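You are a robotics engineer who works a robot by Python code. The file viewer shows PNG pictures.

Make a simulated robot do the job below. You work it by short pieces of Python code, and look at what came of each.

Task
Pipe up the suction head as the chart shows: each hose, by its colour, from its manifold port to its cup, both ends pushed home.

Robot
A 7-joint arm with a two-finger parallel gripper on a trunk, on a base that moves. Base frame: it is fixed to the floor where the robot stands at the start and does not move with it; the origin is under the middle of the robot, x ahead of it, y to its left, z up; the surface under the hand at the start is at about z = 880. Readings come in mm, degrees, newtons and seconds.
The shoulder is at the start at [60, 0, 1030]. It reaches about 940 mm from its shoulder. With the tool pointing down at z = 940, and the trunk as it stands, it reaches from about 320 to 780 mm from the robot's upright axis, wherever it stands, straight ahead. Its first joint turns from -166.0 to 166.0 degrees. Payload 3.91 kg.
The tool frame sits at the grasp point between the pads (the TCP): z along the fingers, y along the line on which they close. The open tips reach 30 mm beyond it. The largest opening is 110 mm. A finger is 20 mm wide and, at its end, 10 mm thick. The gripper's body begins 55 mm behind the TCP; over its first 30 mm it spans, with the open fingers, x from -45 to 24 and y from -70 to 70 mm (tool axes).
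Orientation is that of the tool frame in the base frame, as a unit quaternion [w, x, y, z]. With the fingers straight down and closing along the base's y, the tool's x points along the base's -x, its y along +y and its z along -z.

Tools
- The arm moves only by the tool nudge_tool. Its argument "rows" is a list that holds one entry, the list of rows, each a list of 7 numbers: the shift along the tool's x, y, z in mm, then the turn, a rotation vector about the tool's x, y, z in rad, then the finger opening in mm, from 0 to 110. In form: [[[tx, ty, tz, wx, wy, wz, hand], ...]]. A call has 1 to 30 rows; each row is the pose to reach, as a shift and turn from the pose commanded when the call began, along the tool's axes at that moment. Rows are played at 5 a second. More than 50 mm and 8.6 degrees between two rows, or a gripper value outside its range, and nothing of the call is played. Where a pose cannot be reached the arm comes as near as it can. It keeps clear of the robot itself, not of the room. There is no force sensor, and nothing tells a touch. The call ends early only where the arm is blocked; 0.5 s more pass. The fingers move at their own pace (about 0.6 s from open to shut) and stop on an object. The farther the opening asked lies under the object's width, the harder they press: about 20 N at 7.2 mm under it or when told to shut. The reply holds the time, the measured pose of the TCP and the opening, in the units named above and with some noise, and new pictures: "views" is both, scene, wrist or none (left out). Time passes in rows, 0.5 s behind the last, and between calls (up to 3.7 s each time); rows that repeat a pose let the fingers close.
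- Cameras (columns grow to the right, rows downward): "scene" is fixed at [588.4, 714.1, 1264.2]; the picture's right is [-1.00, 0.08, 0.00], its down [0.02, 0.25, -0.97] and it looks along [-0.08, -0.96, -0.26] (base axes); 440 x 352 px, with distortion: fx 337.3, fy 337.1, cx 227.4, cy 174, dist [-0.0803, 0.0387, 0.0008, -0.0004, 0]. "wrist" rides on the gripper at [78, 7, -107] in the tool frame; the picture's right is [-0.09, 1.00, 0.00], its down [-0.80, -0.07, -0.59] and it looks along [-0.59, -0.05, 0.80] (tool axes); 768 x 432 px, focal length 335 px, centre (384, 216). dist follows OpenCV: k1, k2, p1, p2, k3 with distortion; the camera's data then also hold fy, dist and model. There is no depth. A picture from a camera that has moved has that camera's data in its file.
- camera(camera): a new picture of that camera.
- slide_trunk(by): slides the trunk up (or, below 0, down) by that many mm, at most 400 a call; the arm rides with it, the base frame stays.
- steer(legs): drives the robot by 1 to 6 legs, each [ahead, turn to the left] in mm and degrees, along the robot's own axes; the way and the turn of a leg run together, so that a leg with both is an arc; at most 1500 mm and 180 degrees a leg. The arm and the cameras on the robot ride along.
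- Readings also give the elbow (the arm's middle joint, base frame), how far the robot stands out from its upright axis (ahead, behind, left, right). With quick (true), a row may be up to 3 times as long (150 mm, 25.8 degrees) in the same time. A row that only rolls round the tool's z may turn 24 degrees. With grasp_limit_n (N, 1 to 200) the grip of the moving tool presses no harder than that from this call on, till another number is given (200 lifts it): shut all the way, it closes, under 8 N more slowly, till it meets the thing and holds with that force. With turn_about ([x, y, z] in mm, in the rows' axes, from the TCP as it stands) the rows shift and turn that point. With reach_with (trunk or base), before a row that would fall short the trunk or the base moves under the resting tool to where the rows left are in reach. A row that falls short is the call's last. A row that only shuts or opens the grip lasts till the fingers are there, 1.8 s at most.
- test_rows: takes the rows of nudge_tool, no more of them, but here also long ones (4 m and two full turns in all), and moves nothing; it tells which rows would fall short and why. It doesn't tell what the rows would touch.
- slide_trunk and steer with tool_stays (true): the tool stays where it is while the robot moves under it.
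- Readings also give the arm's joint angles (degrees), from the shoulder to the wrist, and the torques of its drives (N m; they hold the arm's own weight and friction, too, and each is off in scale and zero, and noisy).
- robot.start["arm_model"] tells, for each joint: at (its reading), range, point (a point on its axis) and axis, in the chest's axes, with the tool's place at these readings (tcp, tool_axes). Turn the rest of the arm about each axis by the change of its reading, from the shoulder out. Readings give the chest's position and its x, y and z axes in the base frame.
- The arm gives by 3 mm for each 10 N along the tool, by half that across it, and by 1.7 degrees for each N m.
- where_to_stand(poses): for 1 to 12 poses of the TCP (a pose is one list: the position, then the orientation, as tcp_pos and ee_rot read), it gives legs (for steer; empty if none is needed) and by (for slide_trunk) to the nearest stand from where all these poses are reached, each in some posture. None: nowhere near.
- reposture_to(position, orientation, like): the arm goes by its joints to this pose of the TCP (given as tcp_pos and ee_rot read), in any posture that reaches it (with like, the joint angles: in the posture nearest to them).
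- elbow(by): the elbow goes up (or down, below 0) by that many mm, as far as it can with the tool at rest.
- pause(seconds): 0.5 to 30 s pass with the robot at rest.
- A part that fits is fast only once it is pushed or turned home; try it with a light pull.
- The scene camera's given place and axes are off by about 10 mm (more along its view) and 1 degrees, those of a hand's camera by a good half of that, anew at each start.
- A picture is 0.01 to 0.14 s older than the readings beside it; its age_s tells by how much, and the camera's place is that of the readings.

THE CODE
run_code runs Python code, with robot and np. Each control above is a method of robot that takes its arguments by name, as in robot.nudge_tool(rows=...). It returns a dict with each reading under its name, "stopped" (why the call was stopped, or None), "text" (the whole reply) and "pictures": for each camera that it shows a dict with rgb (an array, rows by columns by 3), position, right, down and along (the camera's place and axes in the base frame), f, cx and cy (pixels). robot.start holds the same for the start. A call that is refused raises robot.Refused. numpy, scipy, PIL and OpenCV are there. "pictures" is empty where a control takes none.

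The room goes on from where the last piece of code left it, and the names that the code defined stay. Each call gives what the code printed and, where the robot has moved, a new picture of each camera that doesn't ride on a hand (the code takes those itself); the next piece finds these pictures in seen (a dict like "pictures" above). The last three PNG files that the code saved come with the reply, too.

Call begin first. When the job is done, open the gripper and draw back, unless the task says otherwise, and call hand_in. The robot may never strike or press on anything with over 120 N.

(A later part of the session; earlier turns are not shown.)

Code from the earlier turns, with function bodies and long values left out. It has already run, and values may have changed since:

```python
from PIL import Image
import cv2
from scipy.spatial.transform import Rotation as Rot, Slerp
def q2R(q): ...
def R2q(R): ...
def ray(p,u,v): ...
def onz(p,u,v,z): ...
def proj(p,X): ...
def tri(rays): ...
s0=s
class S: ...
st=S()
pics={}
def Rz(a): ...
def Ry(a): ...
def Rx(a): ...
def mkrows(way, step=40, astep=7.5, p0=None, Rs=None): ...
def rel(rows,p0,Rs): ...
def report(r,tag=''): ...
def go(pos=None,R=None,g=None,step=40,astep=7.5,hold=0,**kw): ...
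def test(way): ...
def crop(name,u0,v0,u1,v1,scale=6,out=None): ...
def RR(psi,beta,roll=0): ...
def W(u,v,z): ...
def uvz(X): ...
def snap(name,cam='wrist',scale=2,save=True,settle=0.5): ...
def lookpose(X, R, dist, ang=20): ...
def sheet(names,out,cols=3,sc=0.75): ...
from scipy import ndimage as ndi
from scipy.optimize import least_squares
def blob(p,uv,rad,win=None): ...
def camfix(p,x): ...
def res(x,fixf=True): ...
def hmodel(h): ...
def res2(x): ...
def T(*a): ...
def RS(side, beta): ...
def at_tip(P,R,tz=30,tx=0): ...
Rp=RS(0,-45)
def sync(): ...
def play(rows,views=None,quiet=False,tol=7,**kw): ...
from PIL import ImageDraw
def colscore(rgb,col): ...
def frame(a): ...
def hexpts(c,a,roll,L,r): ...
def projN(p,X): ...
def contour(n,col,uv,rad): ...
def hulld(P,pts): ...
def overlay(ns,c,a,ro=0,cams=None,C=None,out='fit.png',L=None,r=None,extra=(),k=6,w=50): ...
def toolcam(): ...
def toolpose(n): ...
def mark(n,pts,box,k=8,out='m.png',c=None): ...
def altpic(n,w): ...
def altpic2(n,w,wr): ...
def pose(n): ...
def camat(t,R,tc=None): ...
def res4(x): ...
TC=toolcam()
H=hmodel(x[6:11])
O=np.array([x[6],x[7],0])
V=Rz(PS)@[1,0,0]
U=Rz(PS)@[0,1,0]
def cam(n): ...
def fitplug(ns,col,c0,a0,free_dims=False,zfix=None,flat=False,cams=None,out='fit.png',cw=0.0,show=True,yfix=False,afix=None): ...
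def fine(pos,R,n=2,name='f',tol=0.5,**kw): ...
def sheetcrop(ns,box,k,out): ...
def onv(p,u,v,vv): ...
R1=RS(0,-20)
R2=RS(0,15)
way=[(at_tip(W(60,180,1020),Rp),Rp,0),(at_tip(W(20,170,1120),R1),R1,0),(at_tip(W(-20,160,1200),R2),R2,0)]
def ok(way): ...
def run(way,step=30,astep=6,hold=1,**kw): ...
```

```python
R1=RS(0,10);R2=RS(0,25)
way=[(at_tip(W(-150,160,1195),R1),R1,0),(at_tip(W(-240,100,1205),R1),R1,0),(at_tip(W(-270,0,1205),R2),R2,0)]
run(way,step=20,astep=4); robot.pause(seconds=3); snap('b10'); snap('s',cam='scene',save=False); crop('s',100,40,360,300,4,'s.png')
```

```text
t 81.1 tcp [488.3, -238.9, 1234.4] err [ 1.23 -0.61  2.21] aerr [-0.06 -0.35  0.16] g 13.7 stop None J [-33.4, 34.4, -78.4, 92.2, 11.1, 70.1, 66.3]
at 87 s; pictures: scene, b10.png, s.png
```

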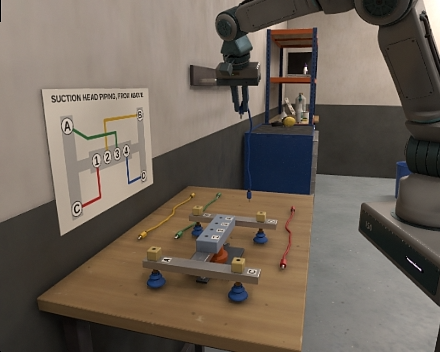

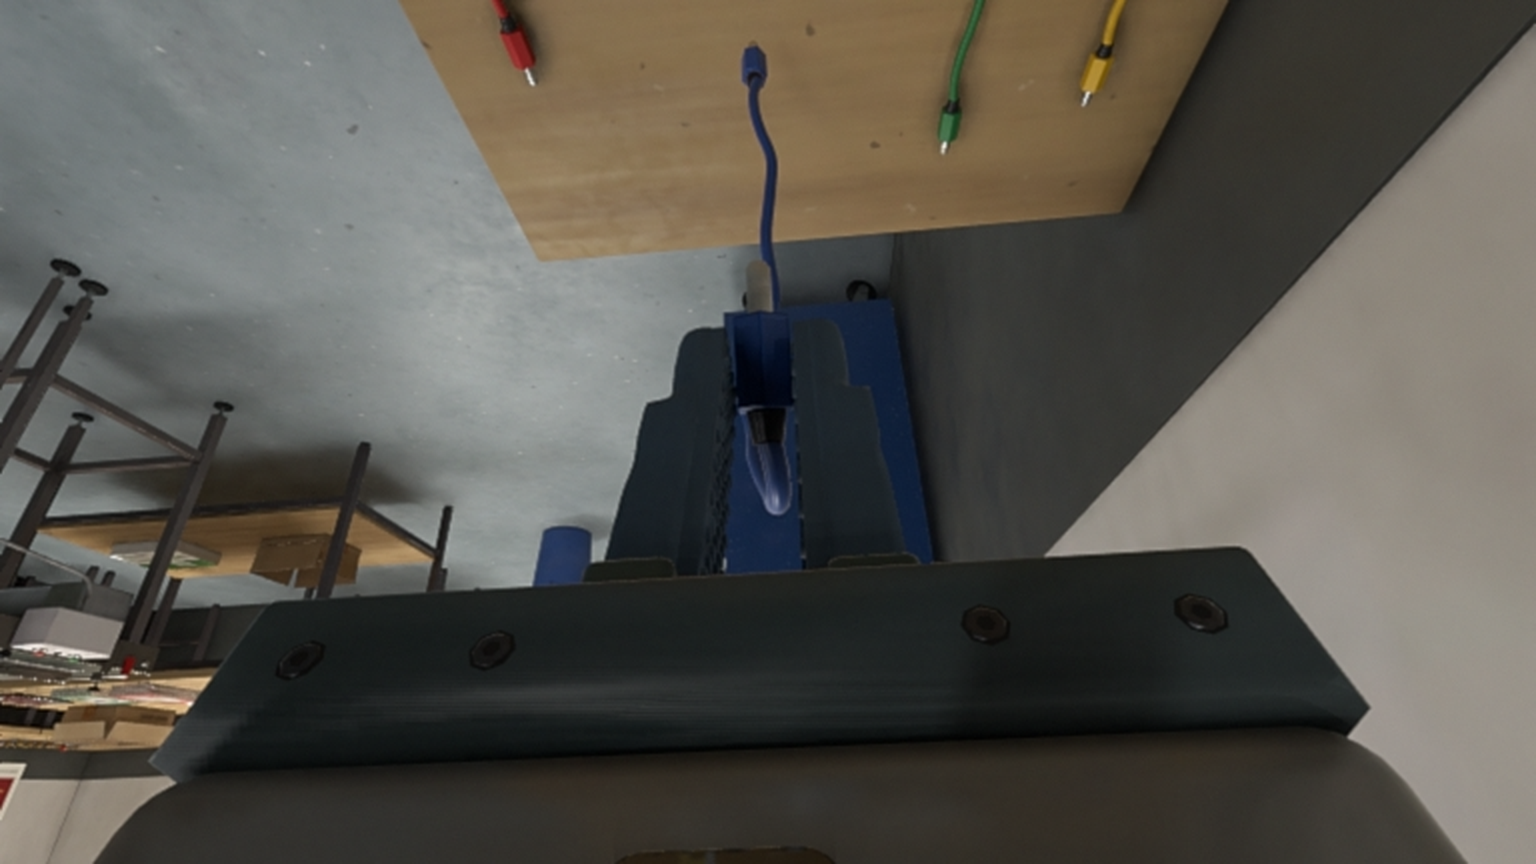

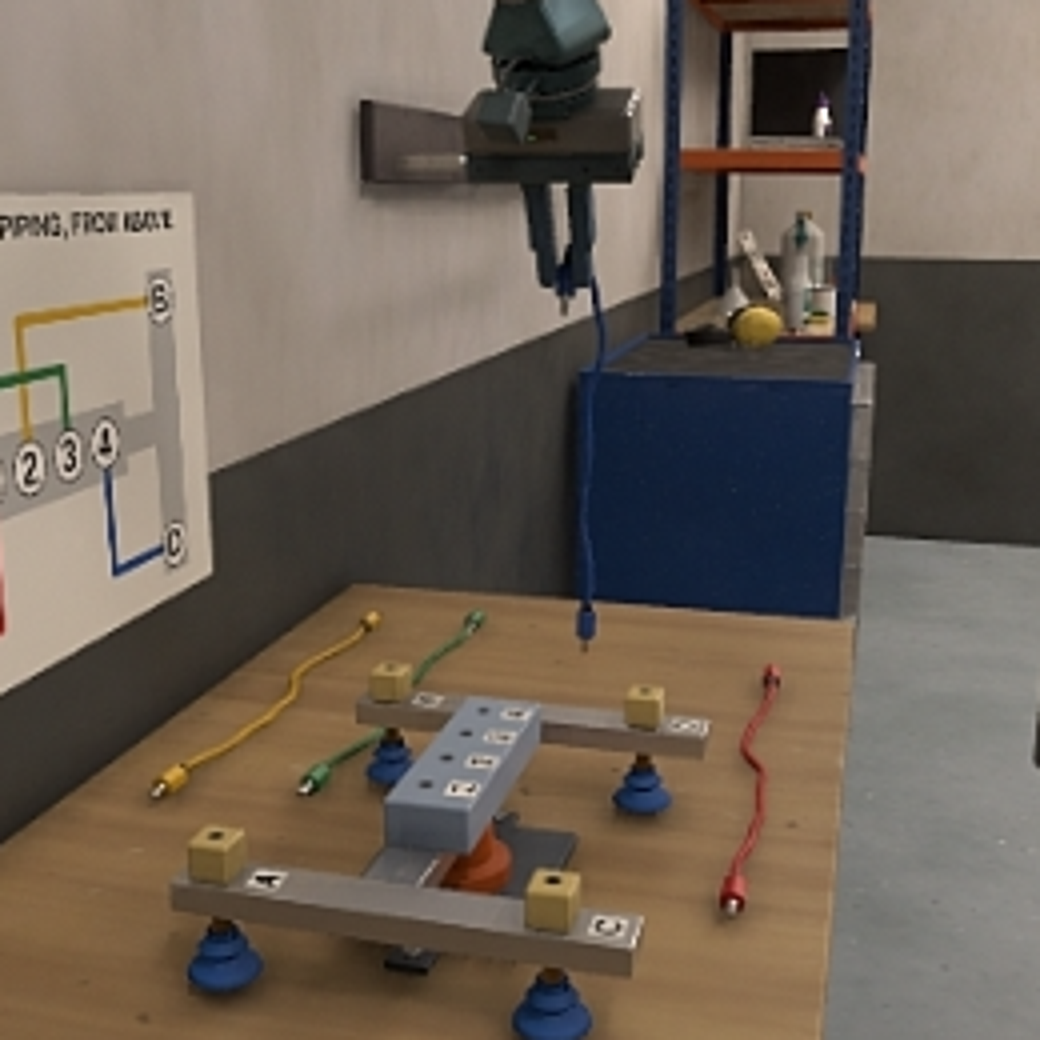

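```python
savg=np.mean([pics['cs%d'%i]['rgb'].astype(float) for i in range(11)],0); 
sp=dict(pics['s0']); sp['rgb']=savg.astype(np.uint8)
ap=dict(A=(462,746),C=(714,780),B=(592,621),D=(784,638),p1=(619,708),p2=(635,688),p3=(650,670),p4=(663,653))
SO=[]
for k,(u,v) in ap.items():
    u=(u+.5)/3-.5; v=(v+.5)/3-.5; g=savg.mean(2); iu,iv=int(round(u)),int(round(v)); a_=g[iv-2:iv+3,iu-3:iu+4]; w=np.clip(np.percentile(a_,70)*0.9-a_,0,None); cy,cx=ndi.center_of_mass(w)
    SO.append((H[k],np.array([iu-3+cx,iv-2+cy]),1.)); 
SO.append((W(228,288,880),np.array([113.,900])/3-.33,0.3)); SO.append((W(138.3,291,972.7),np.array([183.,707])/3-.33,0.0))
SO.append((W(105,187.4,888),np.array([352.,810])/3-.33,0.4))
SO.append((W(-430.4,214,888),np.array([578.,586])/3-.33,0.2));SO.append((W(-376.8,-149.7,888),np.array([879.,627])/3-.33,0.2))
def rs_(x):
    q=camfix(sp,np.r_[x,0]); return np.r_[np.concatenate([(proj(q,X)-uv)*w for X,uv,w in SO]),x[:3]/10*0.15,np.degrees(x[3:])*0.15]
ss=least_squares(rs_,np.zeros(6)); print(ss.x[:3],np.degrees(ss.x[3:]),ss.fun); SX=np.r_[ss.x,0]
def cam(n): return camfix(pics[n],SX) if 'dist' in pics[n] else camat(*pose(n))
T(('b10',376,21),('s',100+585/4-.4,40+648/4-.4))
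```

```text
[-0.23  0.72  8.07] [ 0.9  -0.58  0.55] [-0.23  0.85  0.22 -0.68  0.43 -1.16 -0.33  1.03 -0.01 -0.01 -0.04 -0.05 -0.11 -0.09 -0.    0.   -0.05 -0.29  0.    0.    0.15  0.35  0.12  0.25
  0.08  0.02 -0.    0.01  0.12  0.14 -0.09  0.08]
[-378.72    1.6   901.58] [4.88 4.88]
at 87 s; pictures: none, as the robot has not moved
```

```python
Ri=RS(0,45)
way=[(at_tip(W(-255,0,1185),RS(0,28)),RS(0,28),0),(at_tip(W(-215,0,1150),RS(0,32)),RS(0,32),0),(at_tip(W(-165,0,1105),RS(0,38)),RS(0,38),0),(at_tip(W(-110,0,1060),RS(0,43)),RS(0,43),0),(at_tip(W(-54,0,1020),Ri),Ri,0)]
run(way,step=12,astep=4); snap('b11'); snap('s',cam='scene',save=False); crop('s',100,60,360,320,4,'s.png')
```

```text
t 96.5 tcp [559.8, -25.5, 1038.3] err [-0.7   0.6  -2.91] aerr [-0.28 -0.52  0.29] g 13.7 stop None J [-52.8, 65.0, -70.7, 92.5, 16.4, 68.2, 95.4]
at 97 s; pictures: scene, b11.png, s.png
```

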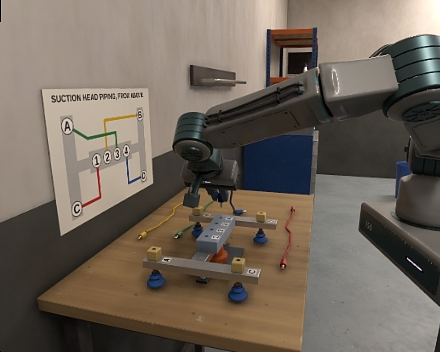

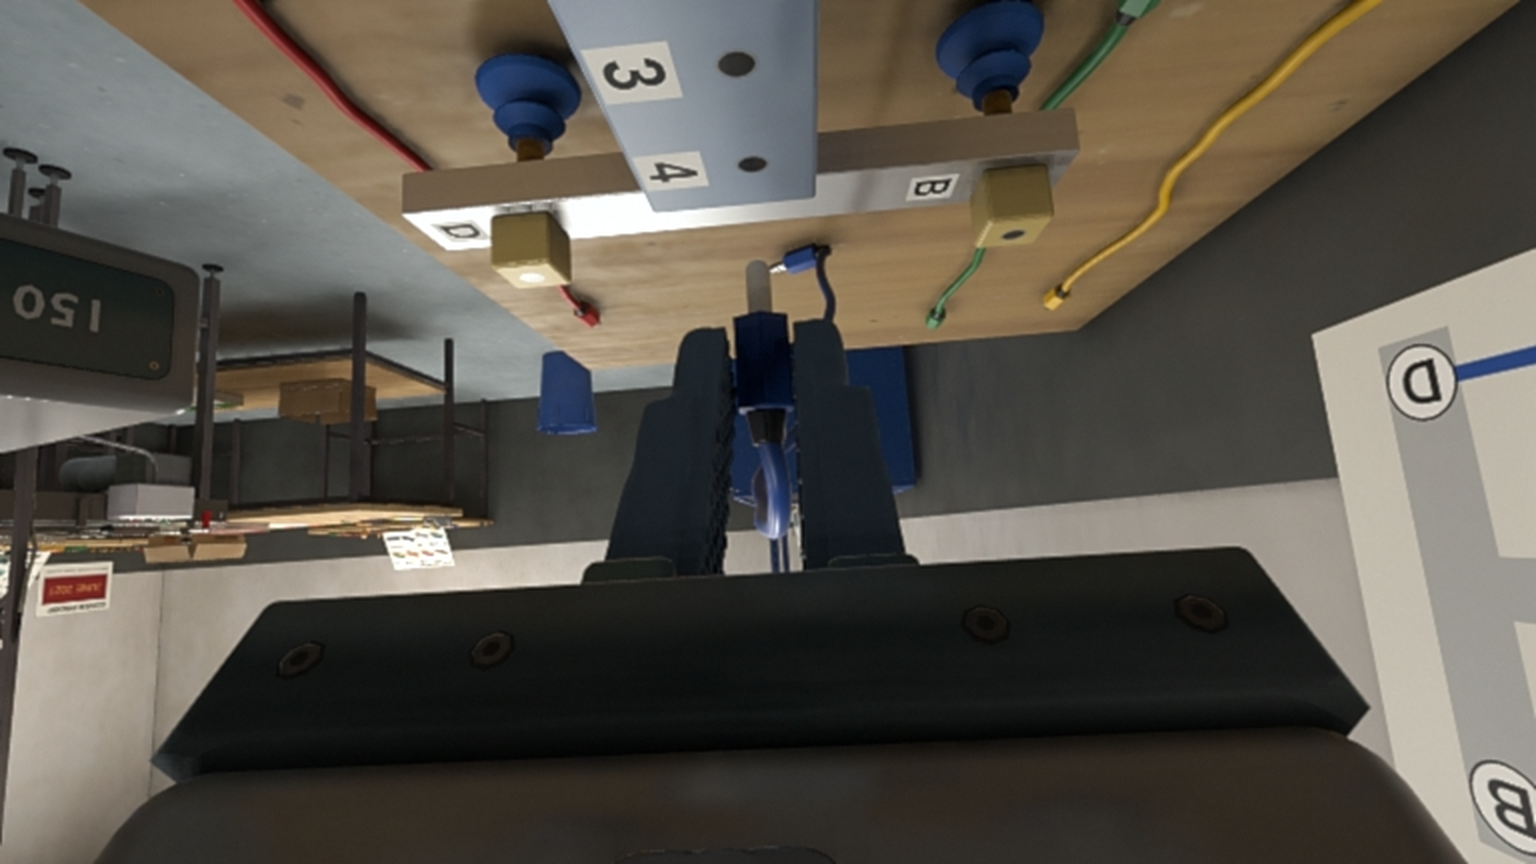

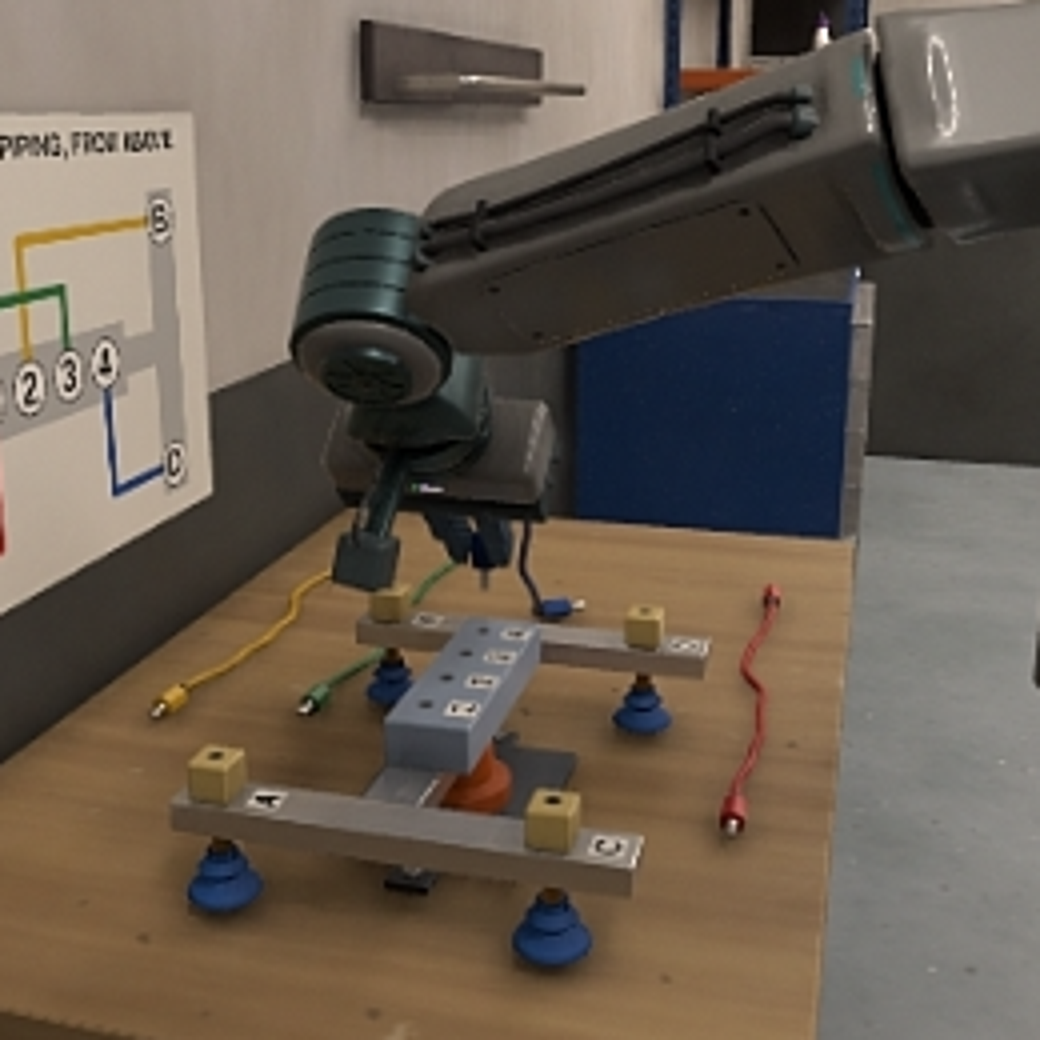

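```python
def ortho(n,X,half=9,s=0.1,c=None):
    c=c or cam(n); g=np.arange(-half,half+1e-6,s); uu,vv=np.meshgrid(g,g); P=X+uu[...,None]*U+vv[...,None]*V
    q=projN(c,P.reshape(-1,3)).reshape(*uu.shape,2).astype(np.float32)
    if q[...,0].min()<0 or q[...,0].max()>767 or q[len(g)//2,len(g)//2,1]<8: return None,g
    return cv2.remap(pics[n]['rgb'],q[...,0],q[...,1],cv2.INTER_CUBIC,borderMode=cv2.BORDER_REPLICATE),g
def findhole(n,k,rad=4.0):
    im,g=ortho(n,H[k],half=10); 
    if im is None: return None
    a=im.astype(np.float32); t=np.arange(0,2*np.pi,0.1); best=None
    a=ndi.gaussian_filter(a,(2,2,0)); yy,xx=np.mgrid[-50:51,-50:51]; rr=np.hypot(xx,yy)*0.1
    sc=[]
    for r0 in (3.0,3.3,3.6,4.0,4.3):
        K=((rr<r0)&(rr>r0-0.7)).astype(np.float32); K2=((rr>r0)&(rr<r0+0.7)).astype(np.float32); K=K/K.sum()-K2/K2.sum()
        f=np.linalg.norm(cv2.filter2D(a,-1,K),axis=2)[55:-55,55:-55]; j=np.unravel_index(f.argmax(),f.shape); sc.append((f.max(),r0,g[55+j[1]],g[55+j[0]]))
    s_,r0,du,dv=max(sc); X=H[k]+du*U+dv*V
    return dict(score=s_,r=r0,d=(round(du,2),round(dv,2)),uv=proj(cam(n),X),im=im)
def holes(n,ks,out='ho.png'):
    D={}; tiles=[]
    for k in ks:
        f=findhole(n,k)
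        if f is None: continue
        D[k]=f; print(k,'score %.0f'%f['score'],f['r'],f['d'],f['uv'])
        im=Image.fromarray(f['im']).resize((402,402)); d=ImageDraw.Draw(im); x,y=201+f['d'][0]*20,201+f['d'][1]*20; r=f['r']*20; d.ellipse([x-r,y-r,x+r,y+r],outline=(0,255,0)); tiles.append(im)
    if out:
        S_=Image.new('RGB',(402*len(tiles),402))
        for i,t in enumerate(tiles): S_.paste(t,(402*i,0))
        S_.save(out)
    return D
D=holes('b11',['p3','p4','B','D'])
aT=np.array([1,0,1.])/2**.5; nT=np.array([-1,0,1.])/2**.5
def pinT(u,v,noff=0.0,nT=nT):
    o,d=ray(TC,u,v); return o+d*((np.array([0,0,30])@nT+noff-o@nT)/(d@nT))
print(pose('b7')[0]+pose('b7')[1]@[0,0,30])
tip=pinT(378.3,130.3,-0.5); print(tip,(tip-[0,0,30])@aT, pinT(379.3,155,-.5))
t,R=pose('b11'); print('pin tip',uvz(t+R@tip),'axis',R@aT)
mark('b11',[tip,tip-aT*14,tip-aT*35,tip-aT*43],(340,60,420,240),6,'m1.png')
```

```text
p3 score 78 3.6 (np.float64(-0.2), np.float64(-0.6)) [367.9   31.88]
p4 score 73 3.3 (np.float64(-0.3), np.float64(-0.6)) [375.71  81.82]
B score 46 3.3 (np.float64(-0.6), np.float64(-0.1)) [506.1  117.01]
D score 27 4.3 (np.float64(-0.3), np.float64(-0.8)) [265.73 138.48]
[783.04  43.55 888.61]
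[17.3   0.02 46.59] 23.961734193306953 [ 8.58 -0.21 37.88]
pin tip [-53.1   -0.93 994.15] axis [ 0.01 -0.   -1.  ]
at 97 s; pictures: ho.png, m1.png
```

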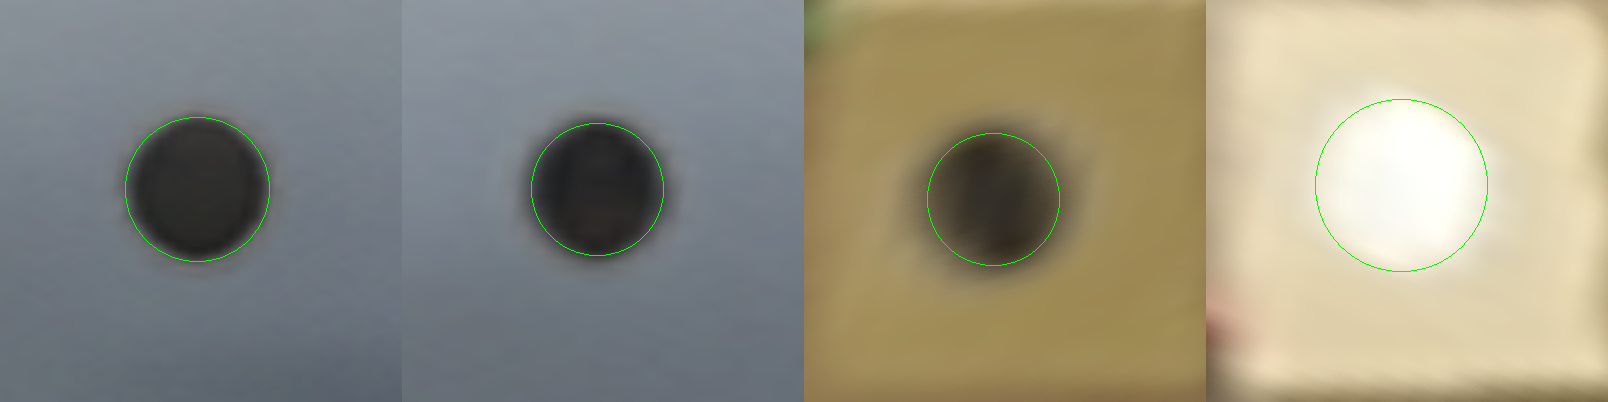

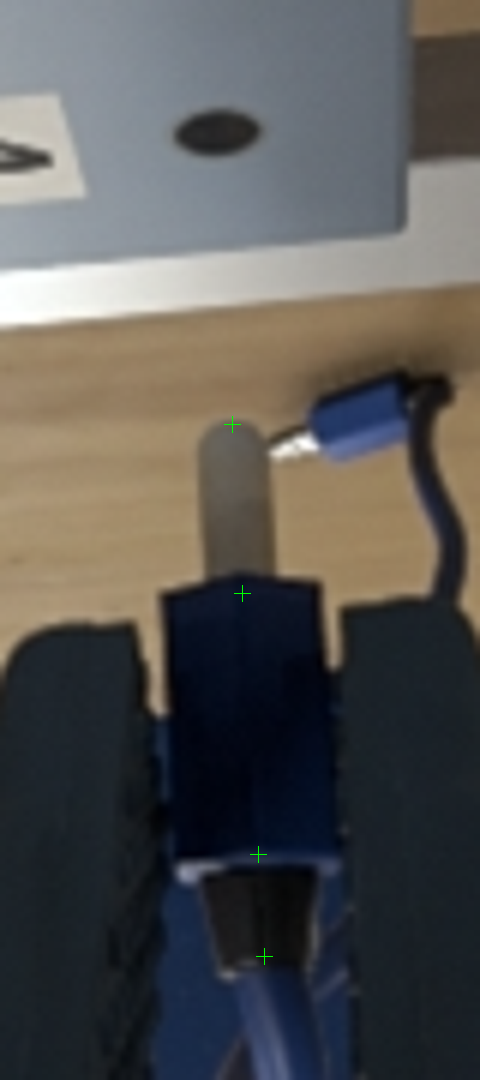

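```python
def state(n,k,tip):
    f=findhole(n,k); t,R=pose(n); P=t+R@tip; Xh=H[k]+f['d'][0]*U+f['d'][1]*V; e=P-Xh
    return e,f
def servo(k,tip,h,Rt,n=5,name='sv',tol=0.35,gain=0.9):
    for i in range(n+1):
        snap(name,save=False); e,f=state(name,k,tip); t,R=pose(name); er=Rot.from_matrix(Rt@R.T).as_rotvec()
        print('  pin-hole u %.2f v %.2f z %.2f'%(e@U,e@V,e[2]),'hole',np.array(f['d']),'sc %.0f'%f['score'],'ang',np.degrees(er))
        d=np.array([0,0,h])-e
        if i==n or (np.linalg.norm(d[:2])<tol and abs(d[2])<1.2): break
        Rn=st.R; p=st.pos
        if np.degrees(np.linalg.norm(er))>0.6:
            Rn=Rot.from_rotvec(er).as_matrix()@st.R; p=st.pos+st.R@tip-Rn@tip
        go(p+d*gain,Rn,step=6,quiet=True)
    return e
servo('p4',tip,8,Ri,n=2); servo('p4',tip,3,Ri,n=5)
mark('sv',[tip],(340,90,420,200),8,'m1.png')
```

```text
pin-hole u 1.20 v -0.33 z 25.83 hole [-0.3 -0.6] sc 76 ang [ 0.21  0.45 -0.2 ]
  pin-hole u -0.04 v -0.20 z 10.36 hole [0.5 0.1] sc 52 ang [ 0.25  0.47 -0.19]
  pin-hole u 0.16 v 0.18 z 8.73 hole [-0.9 -0. ] sc 54 ang [ 0.22  0.45 -0.19]
  pin-hole u 0.26 v 0.18 z 8.78 hole [-1. -0.] sc 54 ang [ 0.22  0.45 -0.19]
  pin-hole u -0.08 v -0.18 z 3.91 hole [-0.5 -0.4] sc 47 ang [ 0.26  0.5  -0.16]
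at 101 s; pictures: scene, m1.png
```

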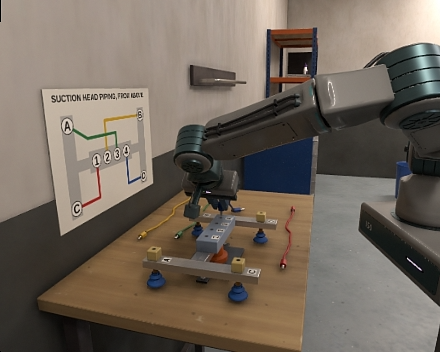

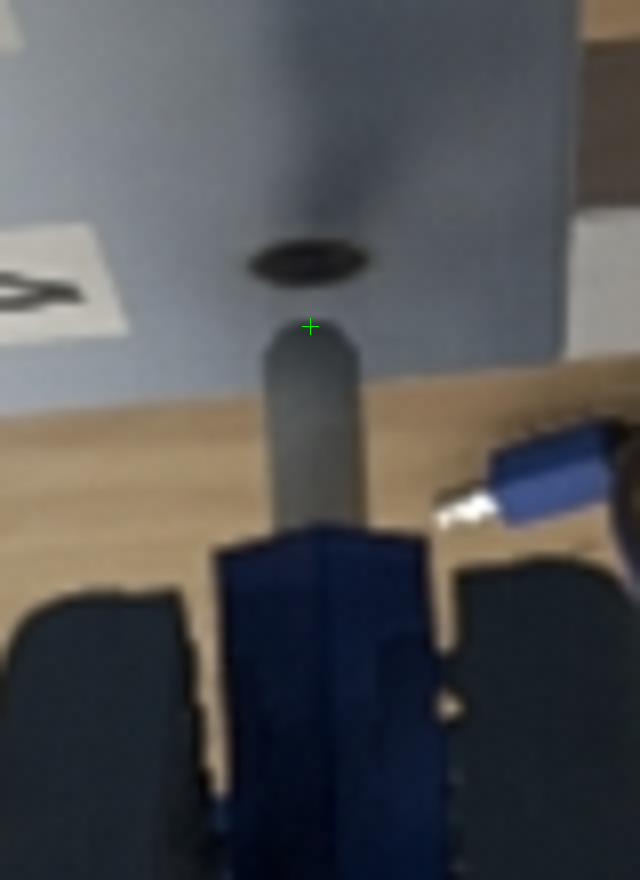

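```python
def down(k,tip,dz,name):
    go(st.pos-[0,0,dz],step=2,quiet=True); snap(name,save=False); t,R=pose(name); e=t+R@tip-H[k]; ec=st.pos+st.R@tip-H[k]
    print(name,'pin u %.2f v %.2f z %.2f'%(e@U,e@V,e[2]),'| cmd u %.2f v %.2f z %.2f'%(ec@U,ec@V,ec[2]),'g',st.last['gripper_width'],'tq',st.last['joint torques'])
for i in range(3): down('p4',tip,3,'d%d'%i)
sheetcrop(['sv','d0','d1','d2'],(345,100,415,230),6,'k1.png')
```

```text
d0 pin u -1.29 v -0.10 z 2.49 | cmd u -0.78 v 0.33 z 1.25 g 13.7 tq [-0.19, -20.58, -6.68, -2.31, -0.87, 0.06, -0.03]
d1 pin u -0.85 v -0.61 z -1.90 | cmd u -0.78 v 0.33 z -1.75 g 13.7 tq [-0.23, -19.9, -6.18, -1.94, -0.64, 0.08, -0.03]
d2 pin u -2.00 v 0.00 z -4.04 | cmd u -0.78 v 0.33 z -4.75 g 13.7 tq [0.01, -19.2, -5.63, -1.63, -0.22, -0.16, -0.04]
at 105 s; pictures: scene, k1.png
```

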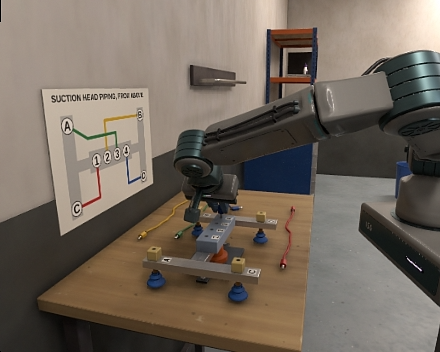

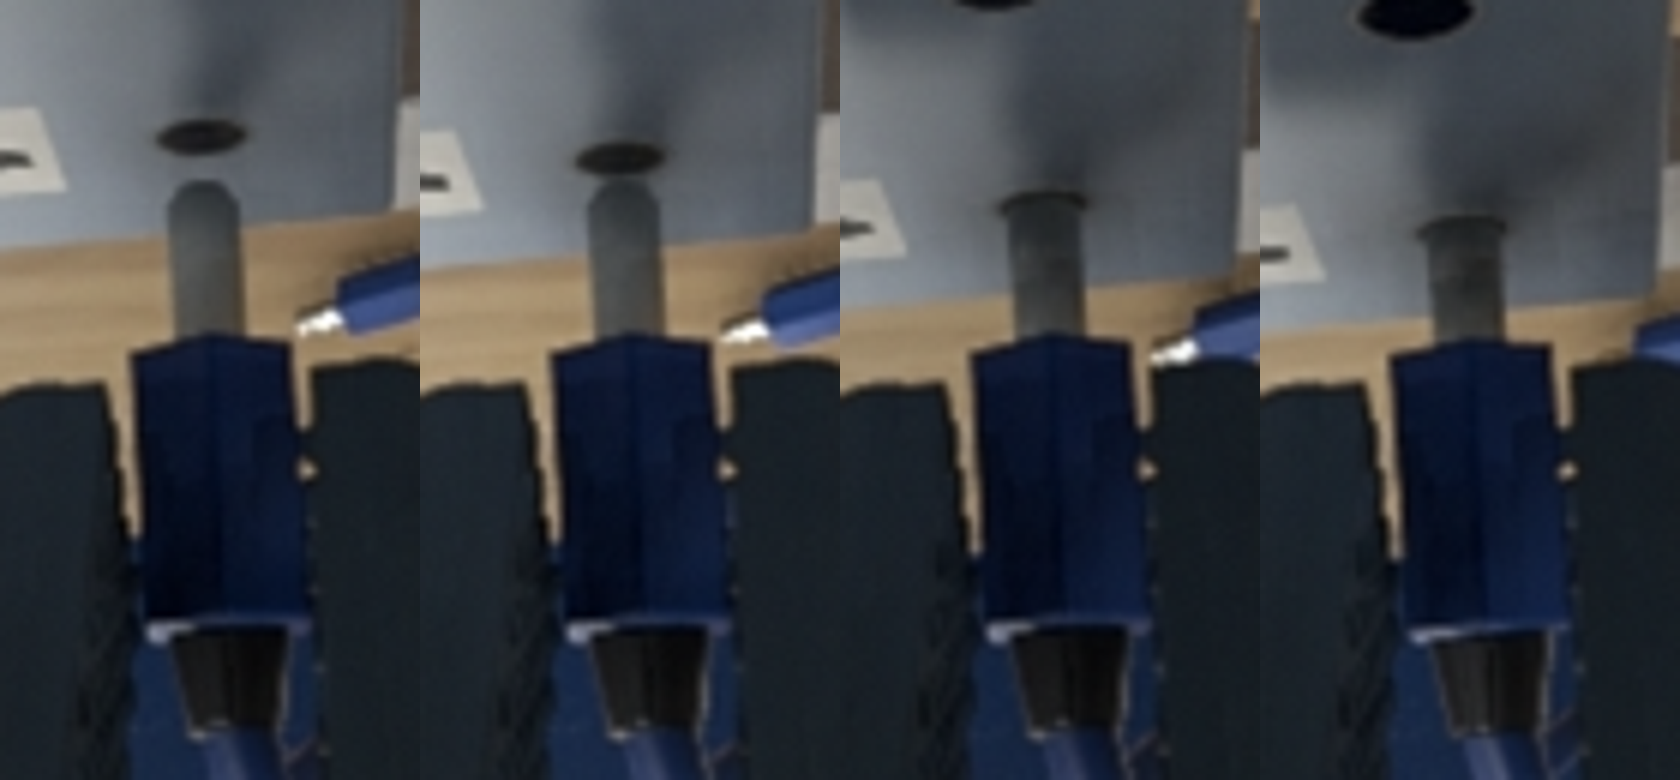

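```python
for i in range(3,7): down('p4',tip,3,'d%d'%i)
sheetcrop(['d3','d4','d5','d6'],(345,100,415,230),6,'k1.png')
```

```text
d3 pin u -1.14 v -0.29 z -6.61 | cmd u -0.78 v 0.33 z -7.75 g 13.7 tq [-0.08, -19.33, -5.14, -1.46, 0.07, 0.0, -0.05]
d4 pin u -1.67 v -0.20 z -7.71 | cmd u -0.78 v 0.33 z -10.75 g 13.7 tq [0.22, -17.29, -4.01, -0.95, 0.77, -0.15, -0.04]
d5 pin u -1.58 v 0.22 z -8.36 | cmd u -0.78 v 0.33 z -13.75 g 13.7 tq [0.5, -16.54, -2.85, -0.67, 1.42, -0.19, -0.05]
d6 pin u -1.79 v -0.37 z -10.46 | cmd u -0.78 v 0.33 z -16.75 g 13.7 tq [0.59, -15.58, -1.96, -0.27, 2.03, -0.33, -0.02]
at 109 s; pictures: scene, k1.png
```

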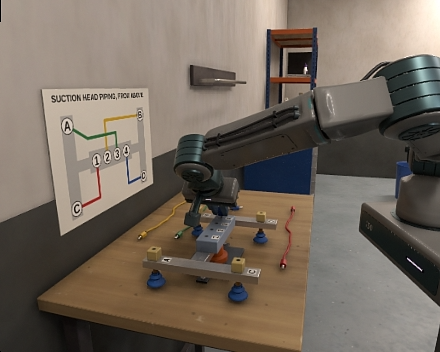

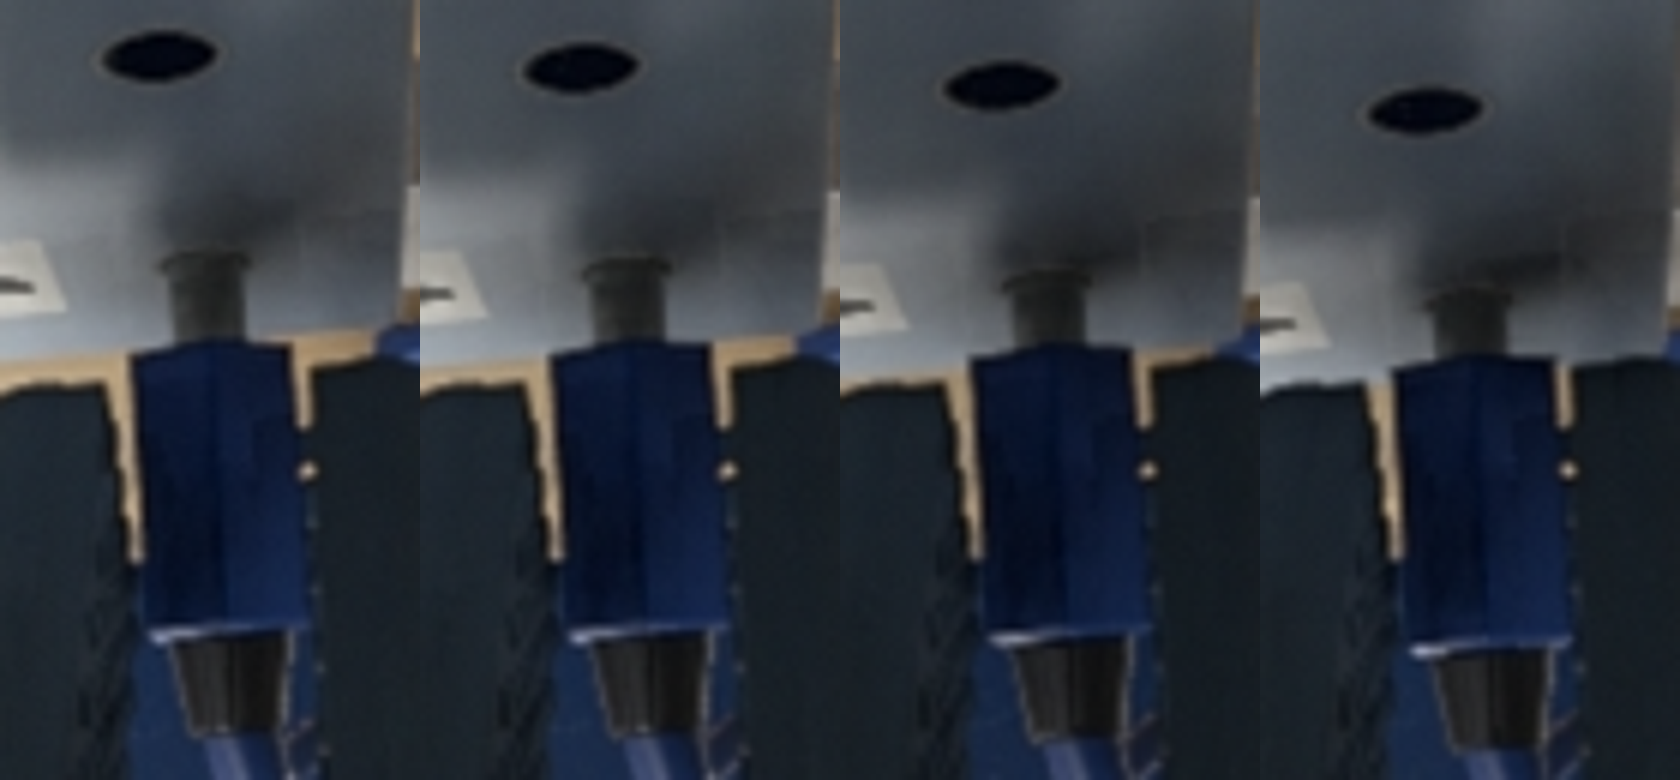

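```python
AM=robot.start['arm_model']
def fk(J,chest):
    Rm=np.eye(3); tm=np.zeros(3); pts=[];axs=[]
    for i in range(7):
        p=Rm@np.array(AM['point'][i])+tm; ax=Rm@np.array(AM['axis'][i]); ax/=np.linalg.norm(ax); pts.append(p+chest); axs.append(ax)
        Ri_=Rot.from_rotvec(ax*np.radians(J[i]-AM['at'][i])).as_matrix(); Rm=Ri_@Rm; tm=Ri_@(tm-p)+p
    return np.array(pts),np.array(axs),Rm@np.array(AM['tcp'])+tm+chest
def force(tq0,P,r=None):
    r=r or st.last; pts,axs,tcp=fk(r['joint angles'],np.array(r['chest position']))
    Jv=np.cross(axs,(P-pts)/1000); dt=np.array(r['joint torques'])-tq0; w=1/np.array([.5,.7,.4,.3,.08,.08,.05])
    F=np.linalg.lstsq(Jv*w[:,None],-dt*w,rcond=None)[0]
    return np.array([F@U,F@V,F[2]]),dt+Jv@F
tq0=np.array([-0.19,-20.58,-6.68,-2.31,-0.87,0.06,-0.03])
print(force(tq0,H['p4'])); print(fk(st.last['joint angles'],np.array(st.last['chest position']))[2],st.last['tcp_pos'])
for n in ['d0','d3','d4','d5','d6']:
    t,R=pose(n); a_=R@aT; print(n,np.degrees([a_@U,a_@V]))
snap('d7'); print(force(tq0,H['p4']))
sheetcrop(['d6','d7'],(345,100,415,230),8,'k1.png')
```

```text
(array([ 0.39, -0.58, 18.29]), array([ 0.52,  0.1 , -2.23,  0.32,  0.22,  0.03,  0.  ]))
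[ 559.5   -28.36 1002.86] [558.8, -27.8, 1003.0]
d0 [-0.13  0.53]
d3 [-0.31  0.57]
d4 [-0.46  0.54]
d5 [-0.73  0.65]
d6 [-0.84  0.67]
(array([ 0.33, -0.61, 18.03]), array([ 0.65,  0.09, -2.08,  0.23,  0.21,  0.03, -0.01]))
at 110 s; pictures: scene, d7.png, k1.png
```

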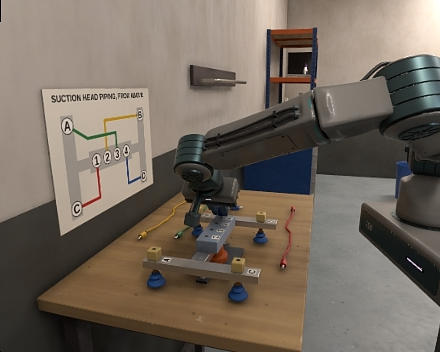

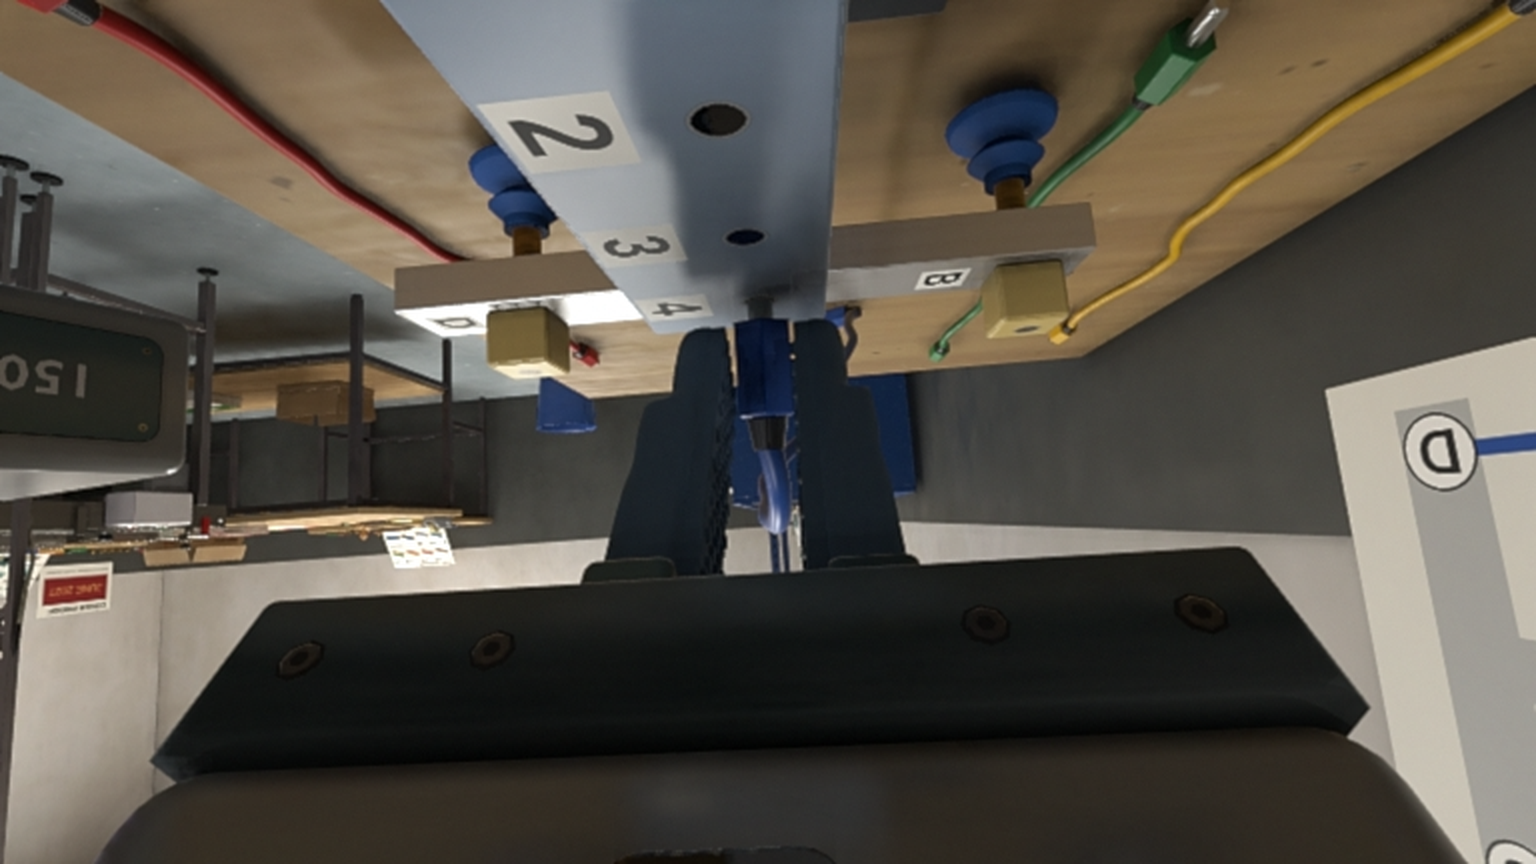

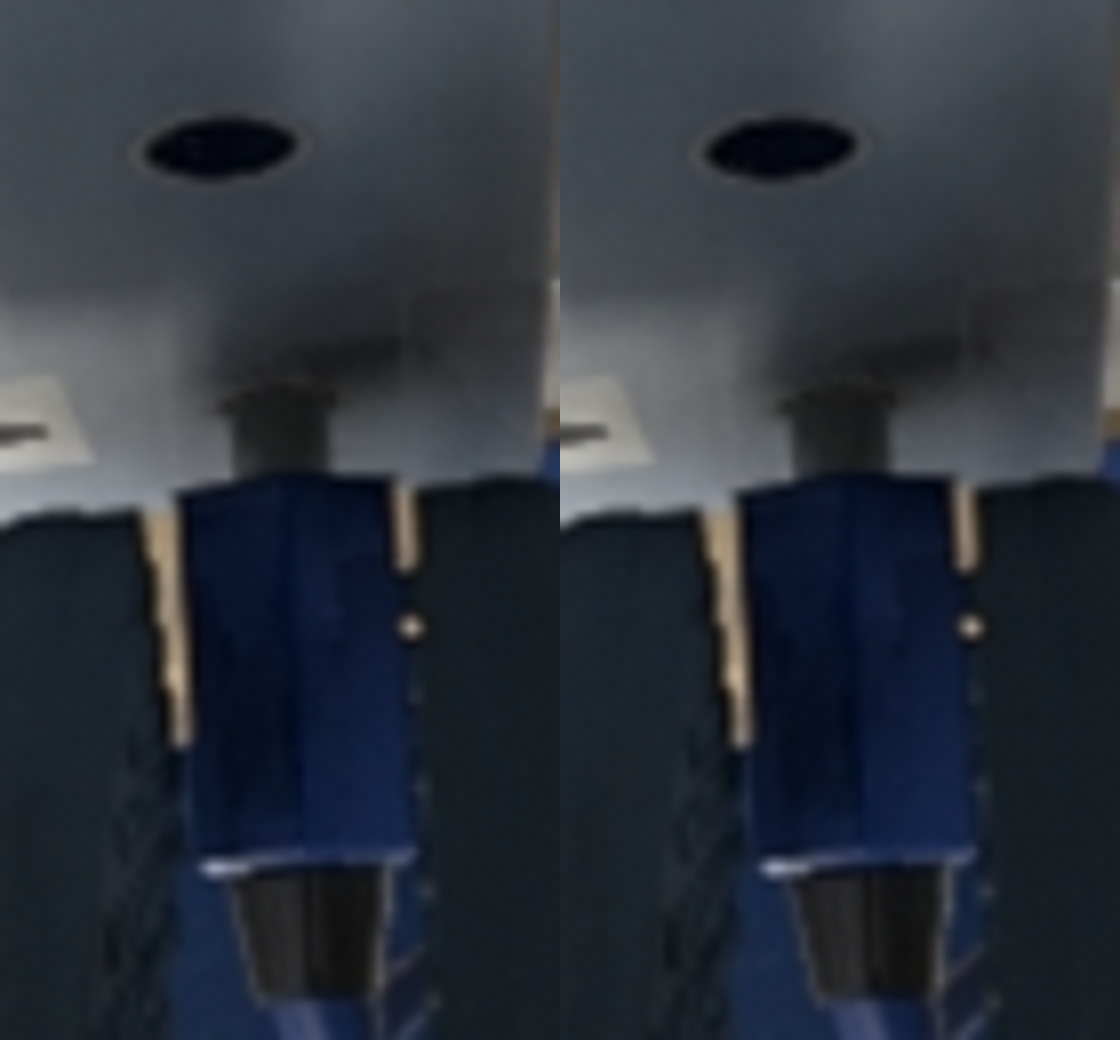

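```python
def down(k,tip,dz,name,tq=None):
    go(st.pos-[0,0,dz],step=2,quiet=True); snap(name,save=False); t,R=pose(name); e=t+R@tip-H[k]; ec=st.pos+st.R@tip-H[k]
    F=force(tq0,H[k])[0]
    print(name,'pin u %.2f v %.2f z %.2f'%(e@U,e@V,e[2]),'| cmd u %.2f v %.2f z %.2f'%(ec@U,ec@V,ec[2]),'g',st.last['gripper_width'],'F',F); return e,F
for i in range(8,11): down('p4',tip,2,'d%d'%i)
sheetcrop(['d7','d8','d9','d10'],(345,100,415,230),6,'k1.png')
```

```text
d8 pin u -1.82 v -0.42 z -10.71 | cmd u -0.78 v 0.33 z -18.75 g 13.7 F [ 0.56 -0.83 19.79]
d9 pin u -1.88 v -0.36 z -10.96 | cmd u -0.78 v 0.33 z -20.75 g 13.4 F [-0.13 -0.26 21.98]
d10 pin u -0.67 v -0.29 z -16.48 | cmd u -0.78 v 0.33 z -22.75 g 13.4 F [ 1.26  2.09 16.19]
at 112 s; pictures: scene, k1.png
```

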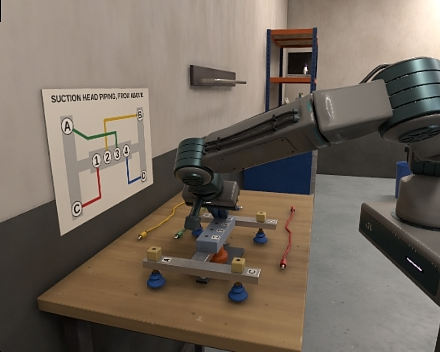

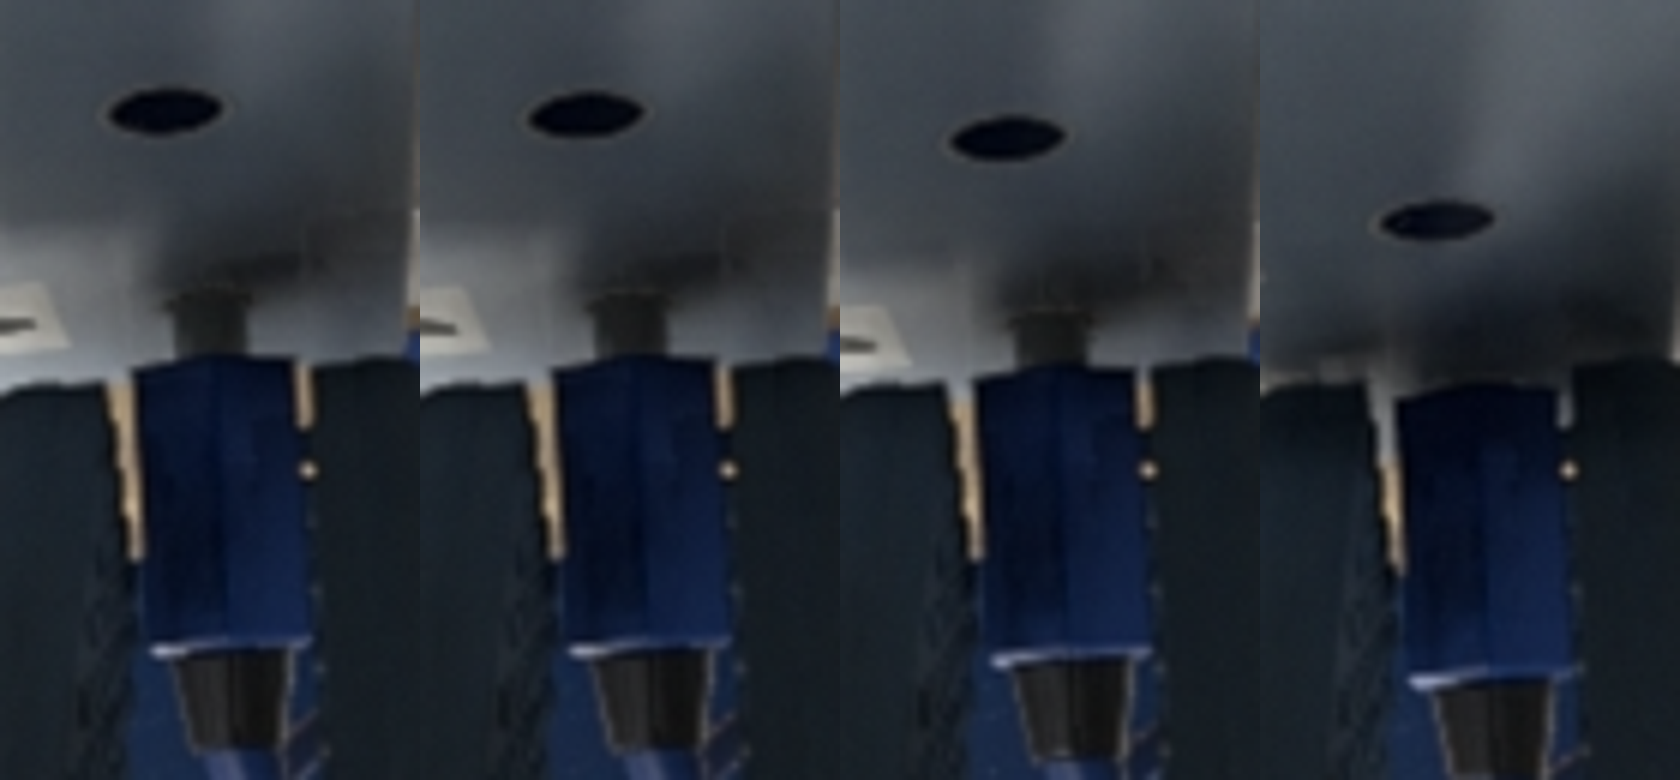

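```python
down('p4',tip,-4,'e0')
go(g=22,hold=2); down('p4',tip,-5,'e1')
go(g=0,hold=3); down('p4',tip,0,'e2')
for i in range(3,6): down('p4',tip,2.5,'e%d'%i)
sheetcrop(['e0','e1','e2','e5'],(345,130,415,230),6,'k1.png')
```

```text
e0 pin u -0.60 v 0.23 z -16.85 | cmd u -0.78 v 0.33 z -18.75 g 13.4 F [1.17 2.27 5.29]
 t 114.3 tcp [557.4, -27.1, 994.9] err [-2.98  0.32  0.06] aerr [-0.35 -0.08  0.47] g 21.8 stop None J [-52.1, 68.9, -68.6, 93.3, 19.3, 65.3, 96.1]
e1 pin u -1.84 v 0.56 z -13.85 | cmd u -0.78 v 0.33 z -13.75 g 21.7 F [ 0.1  -0.04  0.34]
 t 116.7 tcp [559.9, -29.0, 1000.0] err [-0.48 -1.58  0.16] aerr [-0.39 -0.1   0.39] g 13.5 stop None J [-52.0, 68.6, -68.8, 93.1, 19.1, 65.4, 96.0]
e2 pin u -1.75 v 0.41 z -13.86 | cmd u -0.78 v 0.33 z -13.75 g 13.5 F [-0.34 -0.02  0.87]
e3 pin u -1.63 v 0.26 z -13.38 | cmd u -0.78 v 0.33 z -16.25 g 13.5 F [-1.    2.02  7.65]
e4 pin u -1.39 v -0.15 z -14.59 | cmd u -0.78 v 0.33 z -18.75 g 13.5 F [ 0.68 -0.63 10.49]
e5 pin u -1.42 v 0.45 z -15.35 | cmd u -0.78 v 0.33 z -21.25 g 13.5 F [ 0.58 -1.04 14.59]
at 120 s; pictures: scene, k1.png
```

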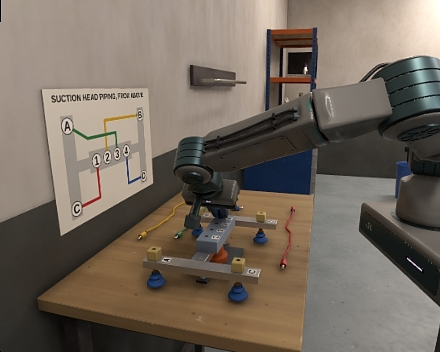

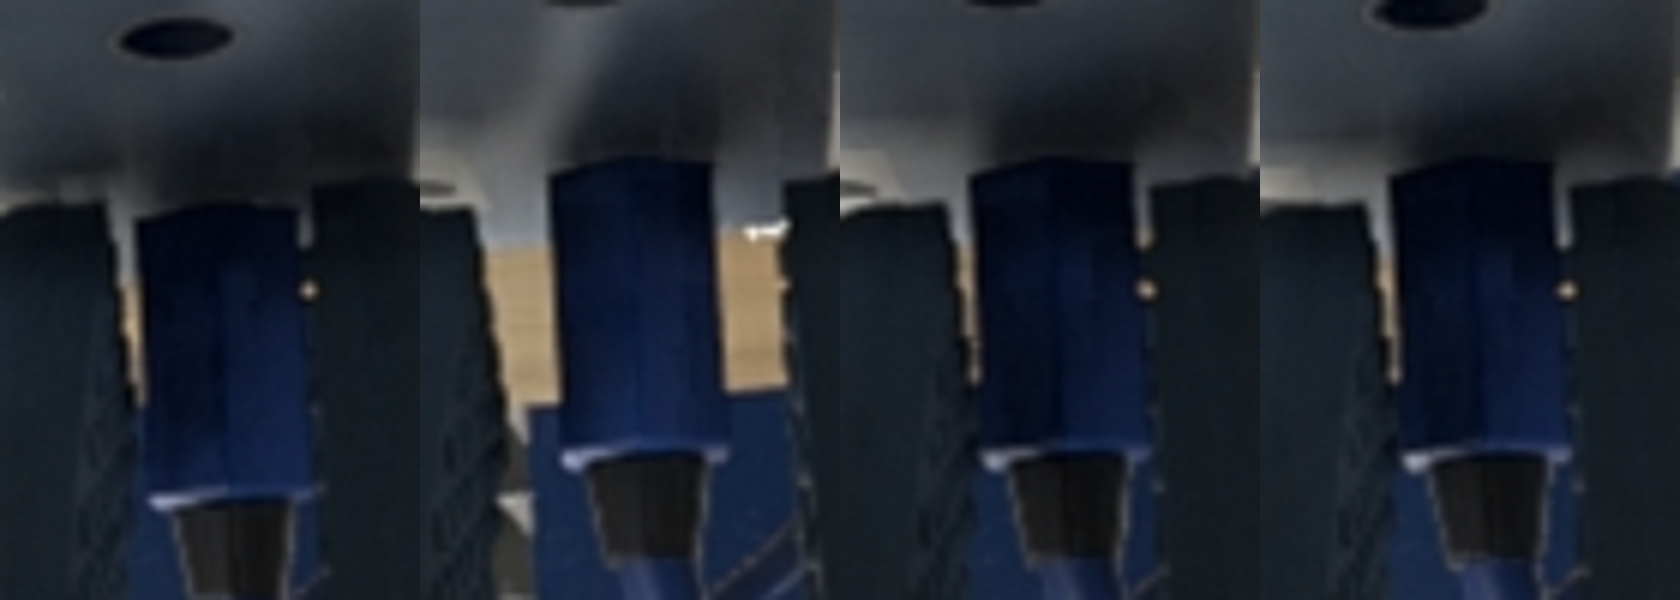

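```python
down('p4',tip,2.5,'e6'); down('p4',tip,-10,'e7'); down('p4',tip,-2.5,'e8'); down('p4',tip,2.5,'e9')
go(g=24,hold=2); snap('e10',save=False)
def gam(ns,box,k,out,g=0.5):
    w,h=(box[2]-box[0])*k,(box[3]-box[1])*k; S_=Image.new('RGB',(w*len(ns),h))
    for i,n in enumerate(ns): S_.paste(Image.fromarray((255*(pics[n]['rgb']/255.)**g).astype(np.uint8)).crop(box).resize((w,h),Image.BICUBIC),(w*i,0))
    S_.save(out)
gam(['e6','e7','e8','e10'],(345,110,415,230),6,'k1.png')
```

```text
e6 pin u -1.57 v -0.29 z -16.99 | cmd u -0.78 v 0.33 z -23.75 g 13.5 F [ 0.08 -1.08 18.37]
e7 pin u -0.93 v -0.28 z -17.45 | cmd u -0.78 v 0.33 z -13.75 g 13.5 F [ 1.39 -1.07 -9.33]
e8 pin u -0.91 v 0.06 z -14.59 | cmd u -0.78 v 0.33 z -11.25 g 13.5 F [ 1.29 -1.72 -9.5 ]
e9 pin u -1.51 v 0.09 z -14.36 | cmd u -0.78 v 0.33 z -13.75 g 13.5 F [ 0.42  2.4  -0.03]
 t 126.9 tcp [559.6, -29.3, 998.8] err [-0.78 -1.88 -1.04] aerr [-0.21 -0.29  0.46] g 23.5 stop None J [-52.0, 68.5, -68.6, 93.3, 19.0, 65.0, 96.1]
at 127 s; pictures: scene, k1.png
```

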